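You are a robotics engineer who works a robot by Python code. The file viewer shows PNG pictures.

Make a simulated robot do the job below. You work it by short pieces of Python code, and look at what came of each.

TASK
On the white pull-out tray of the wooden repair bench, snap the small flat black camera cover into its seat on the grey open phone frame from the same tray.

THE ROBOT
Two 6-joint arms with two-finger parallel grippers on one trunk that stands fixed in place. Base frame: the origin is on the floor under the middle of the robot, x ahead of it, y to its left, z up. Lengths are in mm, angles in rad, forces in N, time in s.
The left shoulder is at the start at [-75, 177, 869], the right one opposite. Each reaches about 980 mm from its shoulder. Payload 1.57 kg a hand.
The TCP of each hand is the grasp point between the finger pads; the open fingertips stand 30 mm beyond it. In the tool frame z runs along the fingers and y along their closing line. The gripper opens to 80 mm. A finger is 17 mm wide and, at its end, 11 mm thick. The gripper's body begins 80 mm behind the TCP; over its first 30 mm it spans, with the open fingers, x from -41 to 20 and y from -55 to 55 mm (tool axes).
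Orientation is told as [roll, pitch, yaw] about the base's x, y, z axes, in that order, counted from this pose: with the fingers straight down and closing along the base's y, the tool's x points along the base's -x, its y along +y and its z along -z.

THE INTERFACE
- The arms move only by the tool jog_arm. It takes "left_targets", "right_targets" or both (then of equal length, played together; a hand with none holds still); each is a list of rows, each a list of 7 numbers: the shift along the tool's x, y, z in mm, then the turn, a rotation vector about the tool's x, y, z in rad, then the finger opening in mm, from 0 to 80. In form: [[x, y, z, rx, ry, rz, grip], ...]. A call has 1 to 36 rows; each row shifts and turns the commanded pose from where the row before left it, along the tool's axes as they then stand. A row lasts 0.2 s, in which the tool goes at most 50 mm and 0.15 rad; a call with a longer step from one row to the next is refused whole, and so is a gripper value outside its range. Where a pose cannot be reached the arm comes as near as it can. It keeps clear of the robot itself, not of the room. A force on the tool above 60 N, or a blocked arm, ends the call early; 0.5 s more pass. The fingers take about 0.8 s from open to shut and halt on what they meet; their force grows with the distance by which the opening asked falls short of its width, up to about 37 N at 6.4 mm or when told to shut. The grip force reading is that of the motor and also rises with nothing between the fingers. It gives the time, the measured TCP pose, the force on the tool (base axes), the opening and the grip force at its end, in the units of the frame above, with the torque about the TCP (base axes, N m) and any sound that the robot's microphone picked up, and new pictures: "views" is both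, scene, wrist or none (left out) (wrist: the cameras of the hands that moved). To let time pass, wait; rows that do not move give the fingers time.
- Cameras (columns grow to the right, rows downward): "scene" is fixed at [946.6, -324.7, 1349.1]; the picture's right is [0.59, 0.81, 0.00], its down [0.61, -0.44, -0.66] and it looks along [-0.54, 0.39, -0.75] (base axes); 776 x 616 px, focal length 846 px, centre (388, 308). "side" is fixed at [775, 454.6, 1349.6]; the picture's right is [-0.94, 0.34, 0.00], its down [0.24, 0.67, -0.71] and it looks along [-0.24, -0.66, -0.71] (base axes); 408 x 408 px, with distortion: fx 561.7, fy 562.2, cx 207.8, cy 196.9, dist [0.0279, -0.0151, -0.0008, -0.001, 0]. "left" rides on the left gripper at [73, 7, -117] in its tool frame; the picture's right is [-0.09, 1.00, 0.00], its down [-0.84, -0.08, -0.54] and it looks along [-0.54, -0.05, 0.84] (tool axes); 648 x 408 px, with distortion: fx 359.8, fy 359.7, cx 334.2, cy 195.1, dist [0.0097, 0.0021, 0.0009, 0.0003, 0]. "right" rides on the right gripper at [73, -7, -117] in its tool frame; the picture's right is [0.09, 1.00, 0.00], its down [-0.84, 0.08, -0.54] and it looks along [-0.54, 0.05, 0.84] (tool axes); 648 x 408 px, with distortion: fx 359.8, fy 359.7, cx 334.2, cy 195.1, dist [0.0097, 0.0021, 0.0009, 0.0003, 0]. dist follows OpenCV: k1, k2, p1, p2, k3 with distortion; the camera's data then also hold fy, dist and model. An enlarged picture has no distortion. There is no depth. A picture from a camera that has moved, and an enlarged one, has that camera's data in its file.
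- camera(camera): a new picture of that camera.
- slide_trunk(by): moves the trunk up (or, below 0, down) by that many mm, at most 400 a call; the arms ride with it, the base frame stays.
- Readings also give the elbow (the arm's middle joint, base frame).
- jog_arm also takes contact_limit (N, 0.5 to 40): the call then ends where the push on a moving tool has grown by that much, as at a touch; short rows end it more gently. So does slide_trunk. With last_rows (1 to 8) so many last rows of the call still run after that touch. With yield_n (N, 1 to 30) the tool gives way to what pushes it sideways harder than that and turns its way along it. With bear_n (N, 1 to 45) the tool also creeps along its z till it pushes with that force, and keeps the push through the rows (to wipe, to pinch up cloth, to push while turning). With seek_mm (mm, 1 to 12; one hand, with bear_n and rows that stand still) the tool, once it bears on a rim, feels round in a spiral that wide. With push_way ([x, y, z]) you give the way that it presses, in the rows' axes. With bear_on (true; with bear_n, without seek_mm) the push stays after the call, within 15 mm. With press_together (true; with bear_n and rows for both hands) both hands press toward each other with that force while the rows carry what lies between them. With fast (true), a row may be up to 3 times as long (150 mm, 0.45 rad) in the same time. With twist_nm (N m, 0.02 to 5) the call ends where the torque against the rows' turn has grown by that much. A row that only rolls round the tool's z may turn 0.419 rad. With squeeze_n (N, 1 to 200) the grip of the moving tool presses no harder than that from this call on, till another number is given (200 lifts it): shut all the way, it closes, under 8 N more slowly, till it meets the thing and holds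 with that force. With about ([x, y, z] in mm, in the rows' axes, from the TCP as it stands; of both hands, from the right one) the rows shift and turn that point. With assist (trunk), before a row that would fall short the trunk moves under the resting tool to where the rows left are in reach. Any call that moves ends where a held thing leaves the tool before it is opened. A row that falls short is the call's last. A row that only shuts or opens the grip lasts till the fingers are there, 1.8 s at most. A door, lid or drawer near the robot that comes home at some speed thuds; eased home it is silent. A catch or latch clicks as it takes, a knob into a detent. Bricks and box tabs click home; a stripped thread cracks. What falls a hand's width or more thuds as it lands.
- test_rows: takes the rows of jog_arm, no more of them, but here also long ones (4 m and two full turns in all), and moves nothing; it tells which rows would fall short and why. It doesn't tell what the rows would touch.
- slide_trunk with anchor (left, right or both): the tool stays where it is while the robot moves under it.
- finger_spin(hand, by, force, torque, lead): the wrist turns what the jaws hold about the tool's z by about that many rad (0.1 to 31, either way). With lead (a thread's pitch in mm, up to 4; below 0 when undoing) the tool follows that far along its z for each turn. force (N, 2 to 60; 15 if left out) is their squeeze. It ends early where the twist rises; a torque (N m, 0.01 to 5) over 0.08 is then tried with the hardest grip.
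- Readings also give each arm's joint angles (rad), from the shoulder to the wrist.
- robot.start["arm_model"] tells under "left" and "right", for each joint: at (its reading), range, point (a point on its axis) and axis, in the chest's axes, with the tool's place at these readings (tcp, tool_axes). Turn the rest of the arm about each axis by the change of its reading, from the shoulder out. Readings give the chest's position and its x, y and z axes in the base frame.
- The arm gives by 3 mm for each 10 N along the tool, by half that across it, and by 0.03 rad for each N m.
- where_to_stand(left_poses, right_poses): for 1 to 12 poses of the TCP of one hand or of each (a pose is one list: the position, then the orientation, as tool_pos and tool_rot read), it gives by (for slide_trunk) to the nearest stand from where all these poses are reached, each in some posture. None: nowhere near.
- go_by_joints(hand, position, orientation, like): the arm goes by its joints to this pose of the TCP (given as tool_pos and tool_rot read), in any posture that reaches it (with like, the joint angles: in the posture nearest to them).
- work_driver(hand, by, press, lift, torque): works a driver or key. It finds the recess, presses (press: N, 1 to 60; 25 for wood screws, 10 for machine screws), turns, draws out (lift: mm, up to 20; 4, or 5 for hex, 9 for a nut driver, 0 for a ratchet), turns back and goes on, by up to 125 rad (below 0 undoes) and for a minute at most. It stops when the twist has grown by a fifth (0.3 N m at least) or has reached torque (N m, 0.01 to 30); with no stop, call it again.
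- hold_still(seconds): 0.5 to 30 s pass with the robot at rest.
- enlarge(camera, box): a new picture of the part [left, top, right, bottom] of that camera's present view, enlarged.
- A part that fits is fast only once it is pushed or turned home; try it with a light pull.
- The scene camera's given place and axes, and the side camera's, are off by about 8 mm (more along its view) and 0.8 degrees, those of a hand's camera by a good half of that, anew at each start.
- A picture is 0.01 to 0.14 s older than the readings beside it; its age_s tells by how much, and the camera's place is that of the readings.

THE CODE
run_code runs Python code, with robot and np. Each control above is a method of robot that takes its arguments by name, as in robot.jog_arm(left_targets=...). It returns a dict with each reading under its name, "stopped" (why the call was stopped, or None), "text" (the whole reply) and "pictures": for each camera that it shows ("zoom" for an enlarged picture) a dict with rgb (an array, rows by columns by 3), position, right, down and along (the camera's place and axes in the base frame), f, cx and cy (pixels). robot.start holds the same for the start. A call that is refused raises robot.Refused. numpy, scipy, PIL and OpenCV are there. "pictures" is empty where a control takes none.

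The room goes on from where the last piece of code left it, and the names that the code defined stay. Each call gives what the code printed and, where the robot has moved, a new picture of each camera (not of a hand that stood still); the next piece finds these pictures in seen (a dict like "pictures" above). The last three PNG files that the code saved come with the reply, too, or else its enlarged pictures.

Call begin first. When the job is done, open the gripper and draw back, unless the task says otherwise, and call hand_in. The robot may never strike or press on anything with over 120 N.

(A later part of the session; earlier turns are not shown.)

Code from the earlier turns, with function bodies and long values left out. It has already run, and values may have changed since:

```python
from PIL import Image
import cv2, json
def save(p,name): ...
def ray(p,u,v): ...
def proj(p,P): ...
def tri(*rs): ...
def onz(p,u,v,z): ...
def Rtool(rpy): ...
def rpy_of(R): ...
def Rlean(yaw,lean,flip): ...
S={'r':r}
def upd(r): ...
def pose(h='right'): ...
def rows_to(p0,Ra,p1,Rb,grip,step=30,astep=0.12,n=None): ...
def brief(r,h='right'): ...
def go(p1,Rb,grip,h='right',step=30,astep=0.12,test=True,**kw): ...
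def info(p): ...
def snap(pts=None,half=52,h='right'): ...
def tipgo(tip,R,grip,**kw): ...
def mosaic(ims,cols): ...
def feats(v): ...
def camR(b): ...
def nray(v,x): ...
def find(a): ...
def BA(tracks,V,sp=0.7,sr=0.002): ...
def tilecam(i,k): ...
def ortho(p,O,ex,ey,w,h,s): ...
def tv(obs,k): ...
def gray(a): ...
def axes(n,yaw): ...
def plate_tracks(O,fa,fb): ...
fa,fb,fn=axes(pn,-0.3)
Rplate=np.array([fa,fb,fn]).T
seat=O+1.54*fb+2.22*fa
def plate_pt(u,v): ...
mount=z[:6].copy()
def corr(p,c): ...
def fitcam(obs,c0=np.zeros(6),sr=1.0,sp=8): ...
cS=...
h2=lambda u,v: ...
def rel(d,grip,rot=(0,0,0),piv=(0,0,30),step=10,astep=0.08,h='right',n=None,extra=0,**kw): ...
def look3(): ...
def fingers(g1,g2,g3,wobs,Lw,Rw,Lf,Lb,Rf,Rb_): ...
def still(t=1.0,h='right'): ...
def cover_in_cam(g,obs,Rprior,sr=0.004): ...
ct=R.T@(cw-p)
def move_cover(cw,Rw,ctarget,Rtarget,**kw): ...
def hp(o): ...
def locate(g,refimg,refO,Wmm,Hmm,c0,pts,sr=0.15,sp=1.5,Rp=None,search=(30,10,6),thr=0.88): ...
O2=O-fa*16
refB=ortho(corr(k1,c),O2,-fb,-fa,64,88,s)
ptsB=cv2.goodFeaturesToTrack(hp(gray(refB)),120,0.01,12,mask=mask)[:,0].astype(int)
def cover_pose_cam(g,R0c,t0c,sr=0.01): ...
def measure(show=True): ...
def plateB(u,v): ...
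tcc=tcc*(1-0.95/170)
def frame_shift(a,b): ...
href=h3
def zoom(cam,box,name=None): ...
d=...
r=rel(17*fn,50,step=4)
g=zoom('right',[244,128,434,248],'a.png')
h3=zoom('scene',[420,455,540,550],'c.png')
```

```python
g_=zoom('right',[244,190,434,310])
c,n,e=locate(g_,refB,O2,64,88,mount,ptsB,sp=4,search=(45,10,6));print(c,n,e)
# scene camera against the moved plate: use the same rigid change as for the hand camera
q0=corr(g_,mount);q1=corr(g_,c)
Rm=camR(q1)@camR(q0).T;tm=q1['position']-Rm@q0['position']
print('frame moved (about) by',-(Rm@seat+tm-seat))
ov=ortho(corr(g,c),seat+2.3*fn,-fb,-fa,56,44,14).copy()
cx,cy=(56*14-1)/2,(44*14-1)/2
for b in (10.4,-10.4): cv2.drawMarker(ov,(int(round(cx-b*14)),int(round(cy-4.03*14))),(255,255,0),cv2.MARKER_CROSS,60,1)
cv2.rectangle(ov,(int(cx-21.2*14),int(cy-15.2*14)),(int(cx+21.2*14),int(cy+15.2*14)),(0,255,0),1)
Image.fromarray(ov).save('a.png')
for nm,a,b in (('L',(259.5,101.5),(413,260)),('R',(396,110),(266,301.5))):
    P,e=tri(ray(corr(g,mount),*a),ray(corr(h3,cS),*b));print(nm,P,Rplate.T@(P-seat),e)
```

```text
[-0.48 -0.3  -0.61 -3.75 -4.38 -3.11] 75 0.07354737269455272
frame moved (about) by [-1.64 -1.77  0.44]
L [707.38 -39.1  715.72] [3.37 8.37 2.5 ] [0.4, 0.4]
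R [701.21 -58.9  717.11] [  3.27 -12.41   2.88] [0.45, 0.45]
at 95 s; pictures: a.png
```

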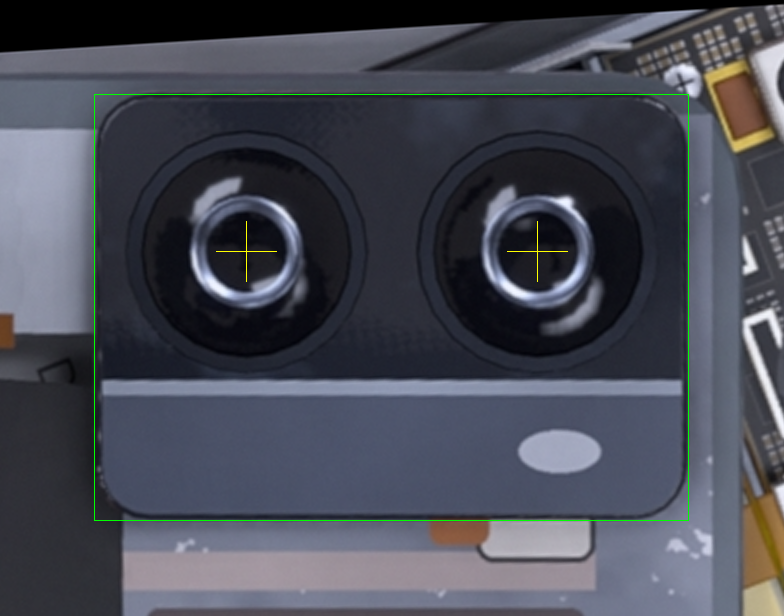

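```python
r=upd(robot.jog_arm(right_targets=[[0,0,0,0,0,0,0]]*3,squeeze_n=13));brief(r)
q=corr(g,c);Rq=camR(q);cw=q['position']+Rq@tcc;d=Rplate.T@(cw-seat)-[0,0,2.3];print(d)
r=rel((1.3-d[0])*fa-d[1]*fb-(d[2]-6.5)*fn,0,rot=0.032*fa,piv=ct,step=3,contact_limit=3,extra=2)
f=still(0.5)
g=zoom('right',[244,110,434,230],'a.png');h3=zoom('scene',[420,455,540,550],'c.png')
c3=zoom('side',[95,220,175,300]);Image.fromarray(c3['rgb']).resize((816,816),Image.BICUBIC).save('b.png')
```

```text
t 99.1 stop None tcp [698.8 -41.5 761.2] tip [707.88 -46.01 732.97] rot [0.052, 0.341, 2.835] F [0.1, 0.7, 0.2] T [0.05, 0.02, -0.01] w 0.0 gf 1.1 q [-0.241, 1.028, 0.0, 1.77, -0.279, 1.159, -2.513]
   >> right joints allow a turn about the tool's z of: [5.411, -0.349]
[-0.5   1.14 18.12]
t 100.5 stop None tcp [698.1 -44.4 750.2] tip [707.55 -48.14 721.97] rot [0.02, 0.345, 2.824] F [-0.3, 0.2, -0.2] T [0.02, 0.0, 0.03] w 0.0 gf 1.7 q [-0.229, 1.031, 0.0, 1.803, -0.251, 1.138, -2.525]
   >> right joints allow a turn about the tool's z of: [5.411, -0.349]
  still F [0.2, -0.3, 0.1] T [-0.02, 0.02, -0.01] tcp [698.1, -44.4, 750.2] w 0.0 []
at 101 s; pictures: scene, right, side, a.png, c.png, b.png
```

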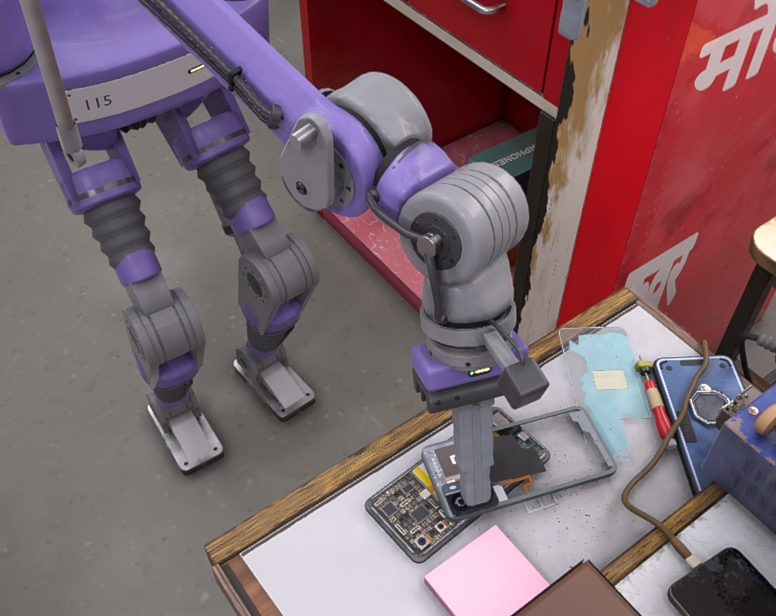

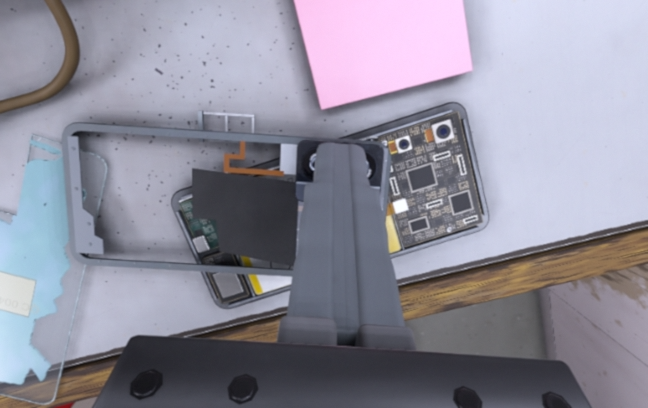

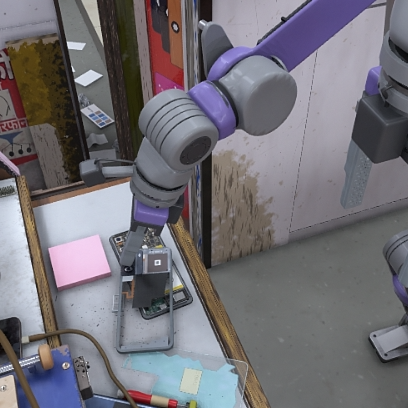

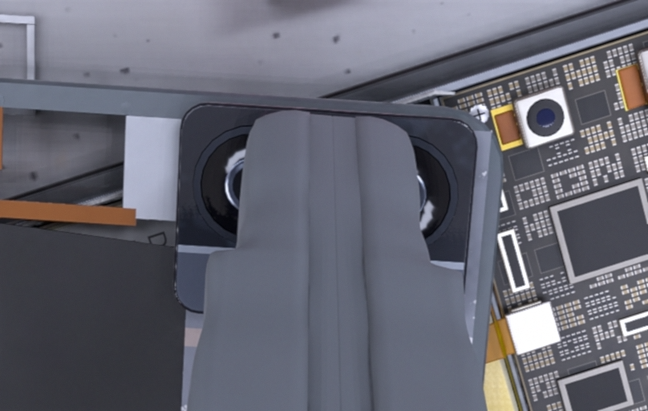

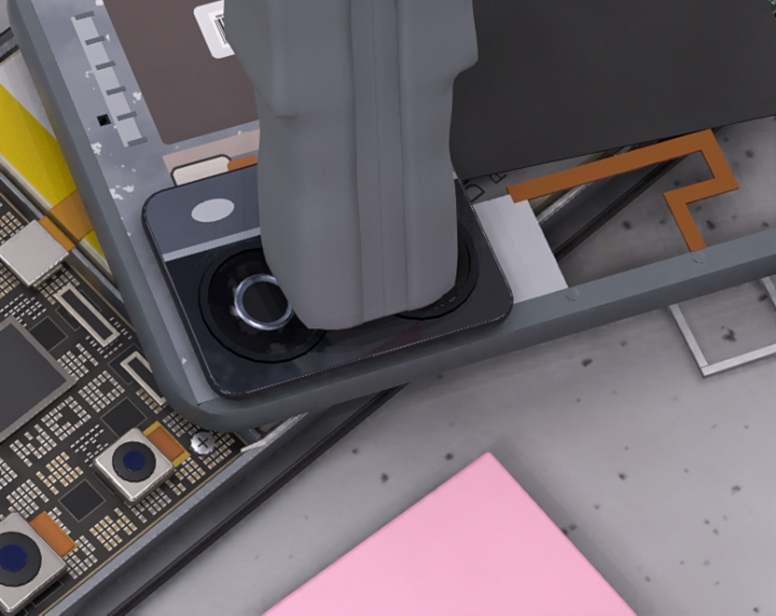

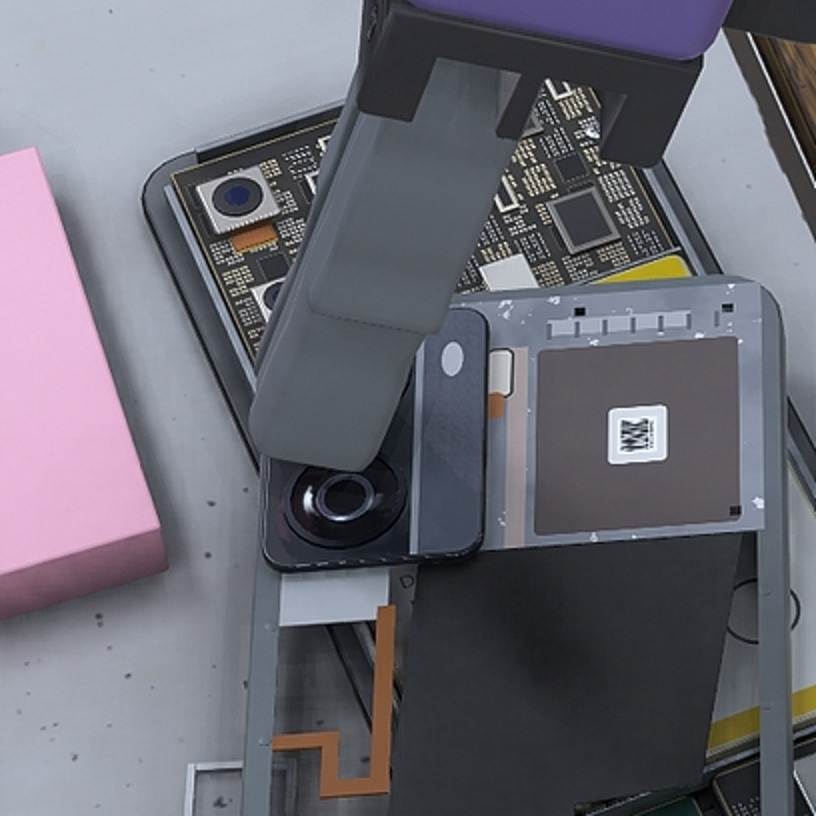

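```python
href2=h3
dn=np.array([0.02,0.02,1.0]);dn/=np.linalg.norm(dn)
r=rel(-3*dn,0,step=1,contact_limit=3);f=still(0.5)
for k in range(12):
    r=rel(-0.7*dn,0,contact_limit=6);t1=r['text'];f=still(0.6);t1+=S['r']['text']
    if f[2]>7.5 or 'heard' in t1:break
h3=zoom('scene',[420,455,540,550],'c.png');frame_shift(href2,h3)
```

```text
t 101.9 stop None tcp [698.2 -43.8 748.2] tip [707.6  -47.52 719.95] rot [0.02, 0.343, 2.824] F [-0.2, 0.3, 0.0] T [0.02, 0.01, 0.0] w 0.0 gf 1.4 q [-0.229, 1.037, 0.0, 1.808, -0.251, 1.138, -2.525]
   >> right joints allow a turn about the tool's z of: [5.411, -0.349]
  still F [-0.8, -0.5, -0.4] T [-0.03, -0.01, 0.01] tcp [698.3, -43.7, 748.3] w 0.0 []
t 102.9 stop None tcp [699.1 -44.6 747.2] tip [708.5  -48.32 718.95] rot [0.02, 0.343, 2.824] F [-0.7, -1.1, 0.3] T [-0.01, 0.0, 0.01] w 0.0 gf 0.9 q [-0.229, 1.038, 0.0, 1.81, -0.251, 1.138, -2.525]
   >> right joints allow a turn about the tool's z of: [5.411, -0.349]
  still F [0.2, -1.1, -0.8] T [0.0, -0.02, -0.01] tcp [699.2, -44.6, 747.2] w 0.0 []
t 103.8 stop None tcp [699.2 -44.6 747.2] tip [708.6  -48.32 718.95] rot [0.02, 0.343, 2.824] F [-0.1, 0.8, -0.1] T [0.02, 0.0, 0.03] w 0.0 gf 0.8 q [-0.229, 1.038, 0.0, 1.81, -0.251, 1.138, -2.525]
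   >> right joints allow a turn about the tool's z of: [5.411, -0.349]
  still F [0.6, 0.0, 0.7] T [0.04, -0.04, 0.0] tcp [699.2, -44.6, 747.2] w 0.0 []
t 104.8 stop None tcp [697.5 -42.9 746. ] tip [706.95 -46.64 717.77] rot [0.02, 0.345, 2.824] F [-0.2, 1.1, 0.7] T [0.02, -0.01, 0.01] w 0.0 gf 1.6 q [-0.229, 1.038, 0.0, 1.812, -0.251, 1.138, -2.525]
   >> right joints allow a turn about the tool's z of: [5.411, -0.349]
  still F [0.7, 0.0, 1.9] T [-0.01, 0.01, 0.02] tcp [697.5, -42.9, 746.0] w 0.0 []
t 105.8 stop None tcp [697.4 -42.9 745.9] tip [706.86 -46.62 717.67] rot [0.02, 0.345, 2.826] F [0.4, -0.2, 2.7] T [-0.03, 0.0, 0.01] w 0.0 gf 1.5 q [-0.229, 1.038, 0.0, 1.812, -0.251, 1.138, -2.525]
   >> right joints allow a turn about the tool's z of: [5.411, -0.349]
  still F [0.3, -0.6, 2.4] T [0.02, -0.01, 0.0] tcp [697.4, -42.9, 745.9] w 0.0 []
t 106.9 stop None tcp [697.3 -42.9 745.8] tip [706.76 -46.62 717.57] rot [0.02, 0.345, 2.826] F [1.7, -1.1, 4.6] T [-0.02, -0.07, 0.0] w 0.0 gf 1.7 q [-0.229, 1.038, 0.0, 1.813, -0.253, 1.138, -2.525]
   >> right joints allow a turn about the tool's z of: [5.411, -0.349]
  still F [0.5, 0.0, 5.0] T [-0.02, -0.05, -0.01] tcp [697.2, -42.9, 745.7] w 0.0 []
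t 108.0 stop None tcp [697.1 -42.9 745.7] tip [706.51 -46.68 717.46] rot [0.022, 0.344, 2.825] F [1.3, -0.8, 5.1] T [0.01, -0.03, 0.01] w 0.0 gf 1.0 q [-0.229, 1.038, 0.0, 1.813, -0.253, 1.138, -2.525]
   >> right joints allow a turn about the tool's z of: [5.411, -0.349]
  still F [0.7, 0.1, 4.7] T [-0.03, -0.06, 0.02] tcp [697.1, -42.8, 745.7] w 0.0 []
t 109.1 stop None tcp [697.1 -42.9 745.6] tip [706.51 -46.68 717.36] rot [0.022, 0.344, 2.825] F [-0.3, 1.1, 5.9] T [-0.01, 0.01, 0.0] w 0.0 gf 1.2 q [-0.229, 1.04, 0.0, 1.813, -0.251, 1.138, -2.525]
   >> right joints allow a turn about the tool's z of: [5.411, -0.349]
  still F [-1.5, 0.3, 6.8] T [0.02, 0.01, -0.01] tcp [697.2, -42.9, 745.6] w 0.0 []
t 110.1 stop None tcp [697.2 -43.  745.5] tip [706.61 -46.78 717.26] rot [0.022, 0.344, 2.825] F [-0.6, 0.5, 9.5] T [-0.02, -0.02, -0.01] w 0.0 gf 1.1 q [-0.229, 1.04, 0.0, 1.813, -0.251, 1.138, -2.527]
   >> right joints allow a turn about the tool's z of: [5.411, -0.349]
  still F [-0.8, 0.0, 9.9] T [0.03, -0.02, -0.01] tcp [697.2, -43.0, 745.5] w 0.0 []
   scene px shift: label (-7.7,2.7) 0.37 flex (0.3,-5.4) 0.90 rail (0.2,-5.7) 0.95 board (-0.3,0.1) 0.99
at 111 s; pictures: scene, right, side, c.png
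```

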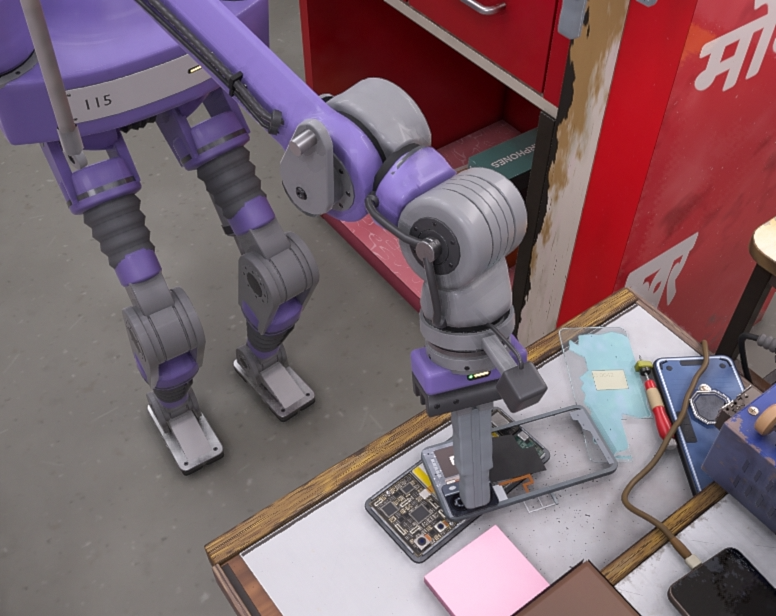

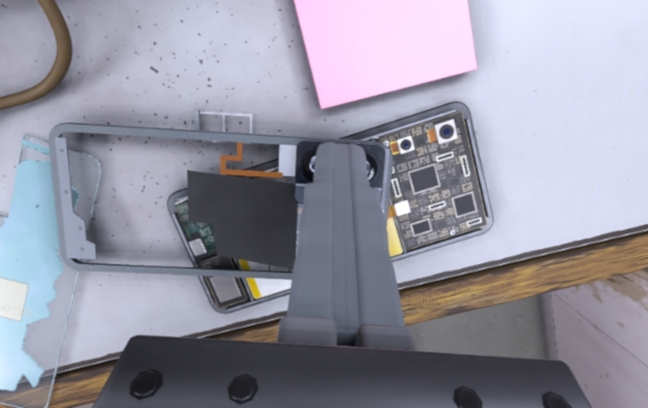

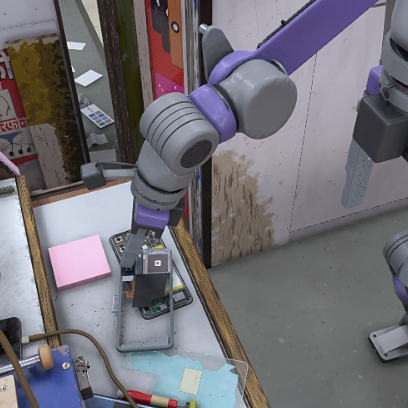

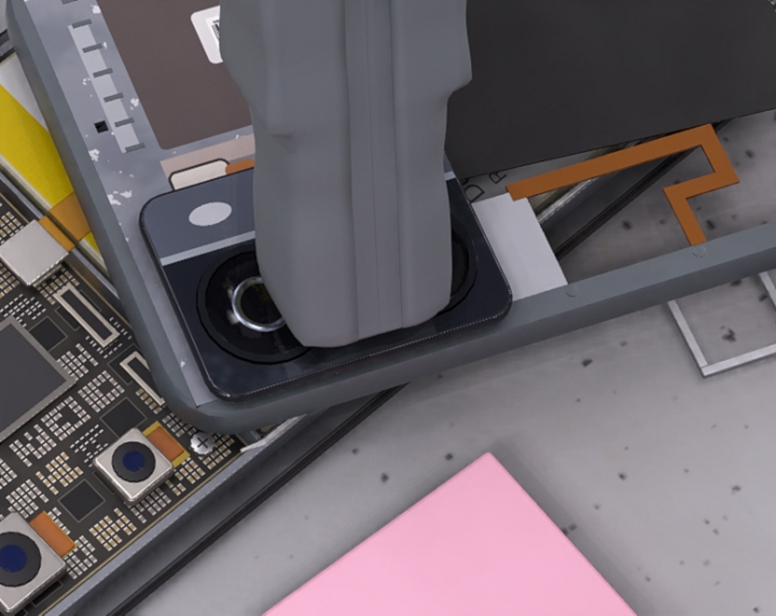

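```python
r=rel(6*dn,0,step=0.5);f=still(0.5)
r=rel(22*dn,0,step=4);f=still(0.5)
r=upd(robot.jog_arm(right_targets=[[0,0,0,0,0,0,80]]*2));brief(r);f=still(1.5)
g=zoom('right',[244,128,434,248]);g_=zoom('right',[244,180,434,300])
c,n,e=locate(g_,refB,O2,64,88,mount,ptsB,sp=4,search=(45,10,6));print(c,n,e)
ov=ortho(corr(g,c),seat+2.3*fn,-fb,-fa,56,44,14).copy()
for b in (10.4,-10.4): cv2.drawMarker(ov,(int(round(cx-b*14)),int(round(cy-4.03*14))),(255,255,0),cv2.MARKER_CROSS,60,1)
Image.fromarray(ov).save('a.png')
h3=zoom('scene',[420,455,540,550],'c.png')
```

```text
t 113.2 stop None tcp [697.6 -44.8 748. ] tip [706.95 -48.58 719.74] rot [0.022, 0.342, 2.823] F [0.1, 0.0, -0.2] T [-0.01, -0.01, 0.02] w 0.0 gf 1.1 q [-0.229, 1.035, 0.0, 1.806, -0.251, 1.138, -2.525]
   >> right joints allow a turn about the tool's z of: [5.411, -0.349]
  still F [0.8, 0.3, -0.6] T [0.04, -0.03, -0.02] tcp [697.6, -44.8, 748.0] w 0.0 []
t 115.3 stop None tcp [699.7 -44.7 770.2] tip [709.05 -48.48 741.94] rot [0.022, 0.342, 2.823] F [-0.4, 0.3, 1.0] T [0.0, -0.01, -0.02] w 0.0 gf 1.4 q [-0.23, 1.007, 0.0, 1.763, -0.251, 1.138, -2.525]
   >> right joints allow a turn about the tool's z of: [5.411, -0.349]
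  still F [-0.2, 0.7, 0.1] T [-0.01, -0.02, -0.02] tcp [699.7, -44.6, 770.2] w 0.0 []
t 117.2 stop None tcp [699.7 -44.6 770.2] tip [709.05 -48.36 741.94] rot [0.022, 0.342, 2.825] F [0.2, 0.1, -0.9] T [-0.02, -0.01, -0.04] w 79.9 gf 0.0 q [-0.23, 1.007, 0.0, 1.763, -0.251, 1.138, -2.525]
   >> right joints allow a turn about the tool's z of: [5.411, -0.349]
  still F [-0.2, 0.0, -0.6] T [0.01, 0.02, 0.02] tcp [699.7, -44.5, 770.1] w 79.9 []
[-0.52 -0.32 -0.29 -2.11 -3.92 -4.04] 70 0.06790543414235757
at 119 s; pictures: scene, right, side, a.png, c.png
```

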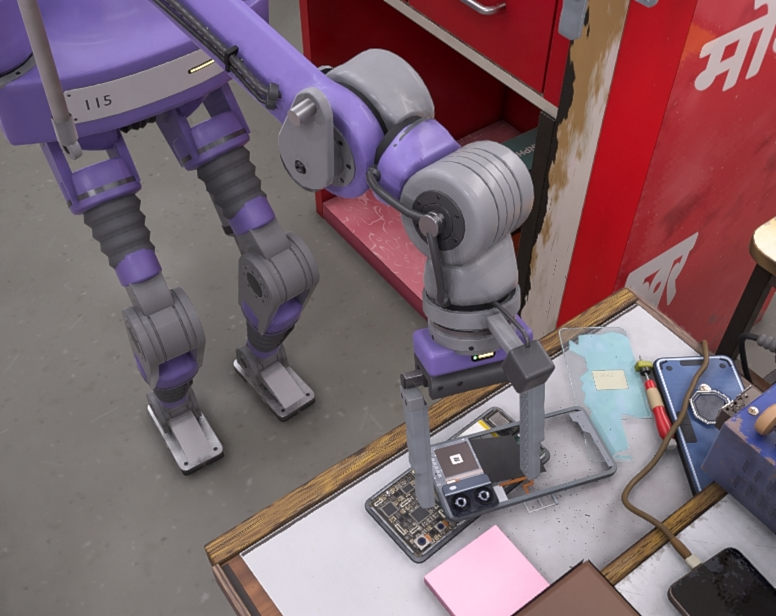

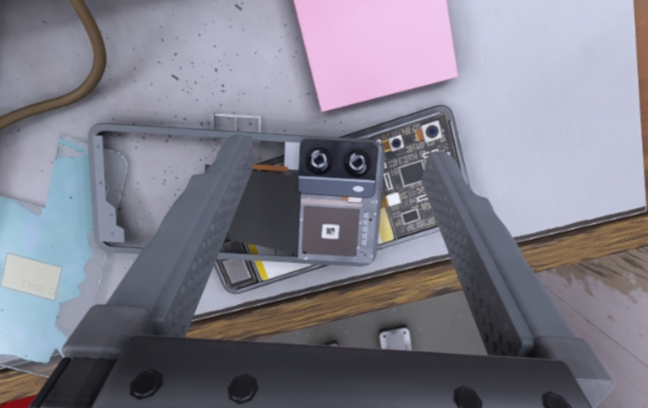

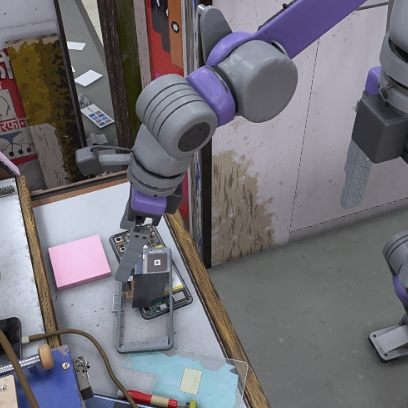

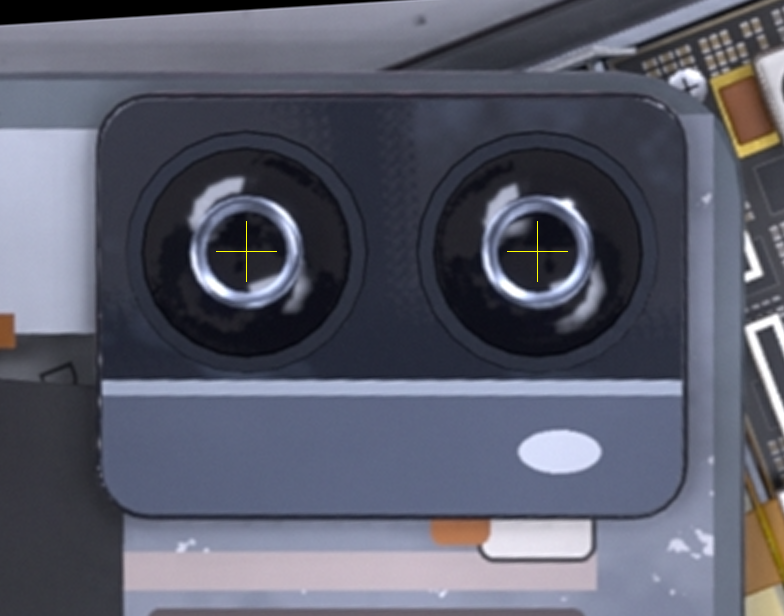

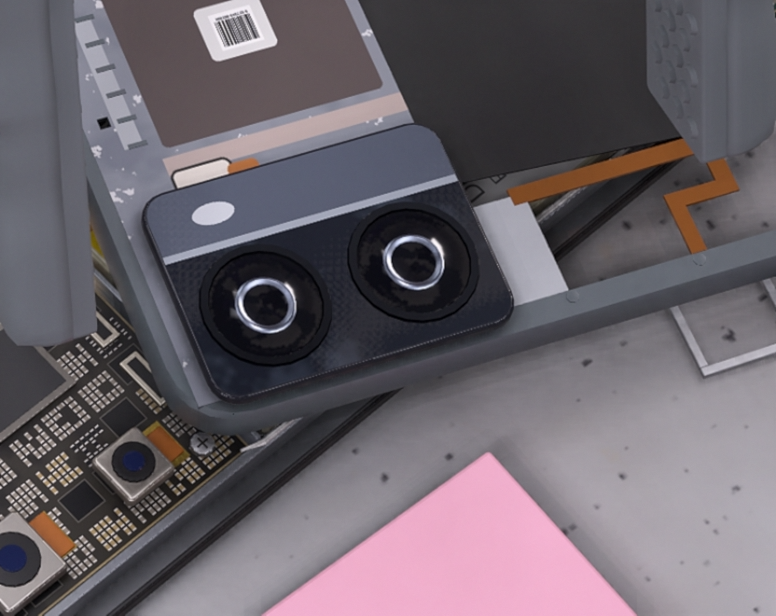

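```python
r=rel([-20,-10,90],80,step=25)
r=rel([-120,-120,110],80,step=35)
f=still(2)
zoom('scene',[350,330,700,616],'a.png');zoom('scene',[420,455,540,550],'b.png');
```

```text
t 119.9 stop None tcp [678.6 -55.2 860.6] tip [687.95 -58.96 832.34] rot [0.022, 0.342, 2.825] F [0.2, -0.6, -0.1] T [0.0, -0.01, 0.01] w 79.9 gf 0.0 q [-0.227, 0.815, 0.0, 1.658, -0.25, 1.138, -2.529]
   >> right joints allow a turn about the tool's z of: [5.411, -0.349]
t 121.6 stop None tcp [ 558.4 -174.6  969.2] tip [ 567.83 -178.32  940.96] rot [0.02, 0.344, 2.825] F [-0.5, 0.7, -0.2] T [0.03, 0.05, -0.01] w 79.9 gf 0.1 q [-0.056, 0.286, 0.0, 1.67, -0.168, 1.101, -2.714]
   >> right joints allow a turn about the tool's z of: [5.585, -0.175]
  still F [-0.1, -0.4, -0.1] T [0.0, -0.01, 0.01] tcp [557.9, -174.4, 969.4] w 79.9 []
at 124 s; pictures: scene, right, side, a.png, b.png
```

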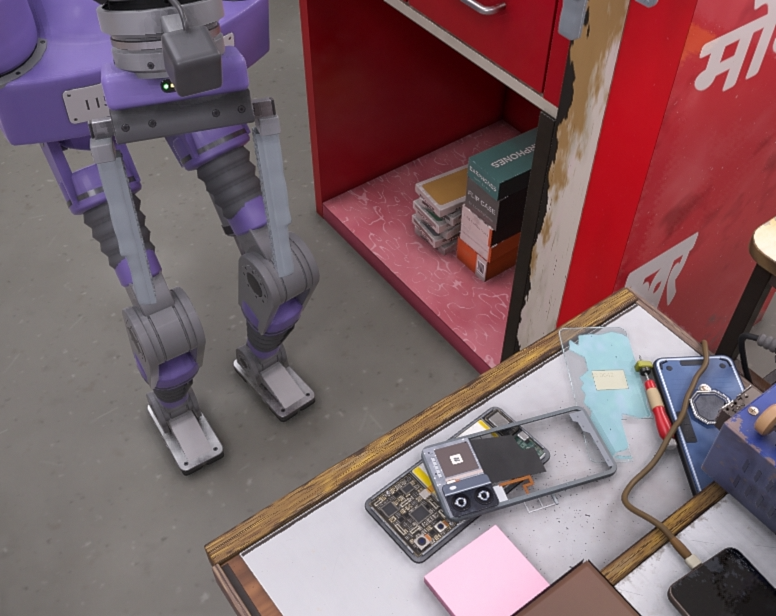

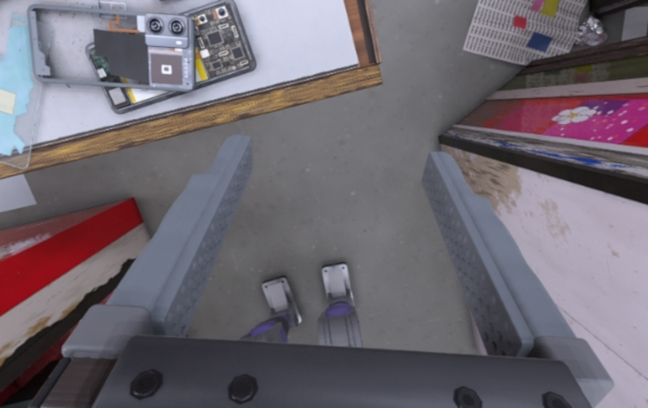

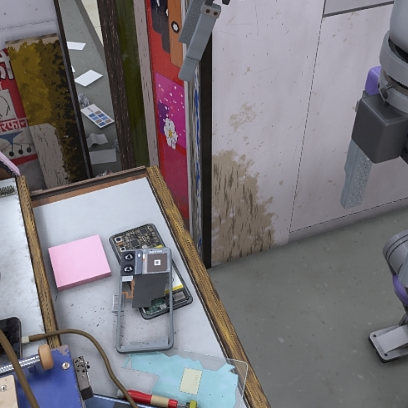

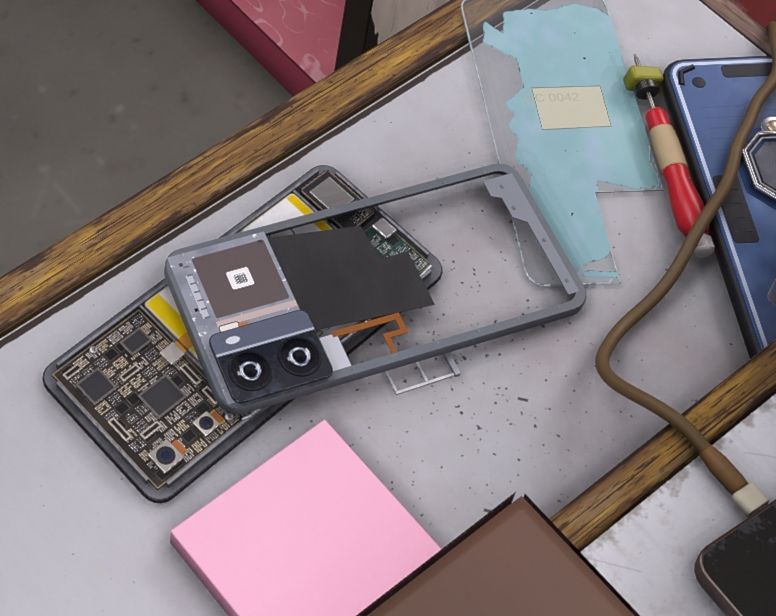

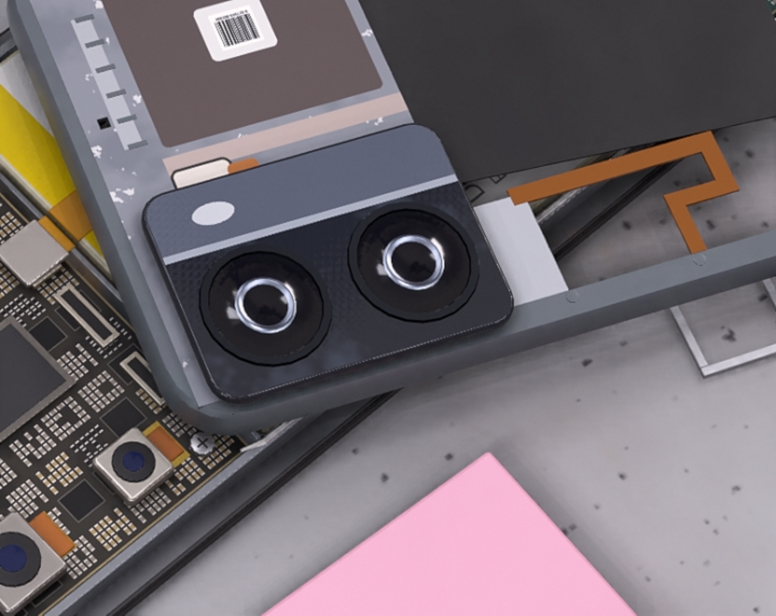

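Request:
hand_in()

```text
Handed in.
```

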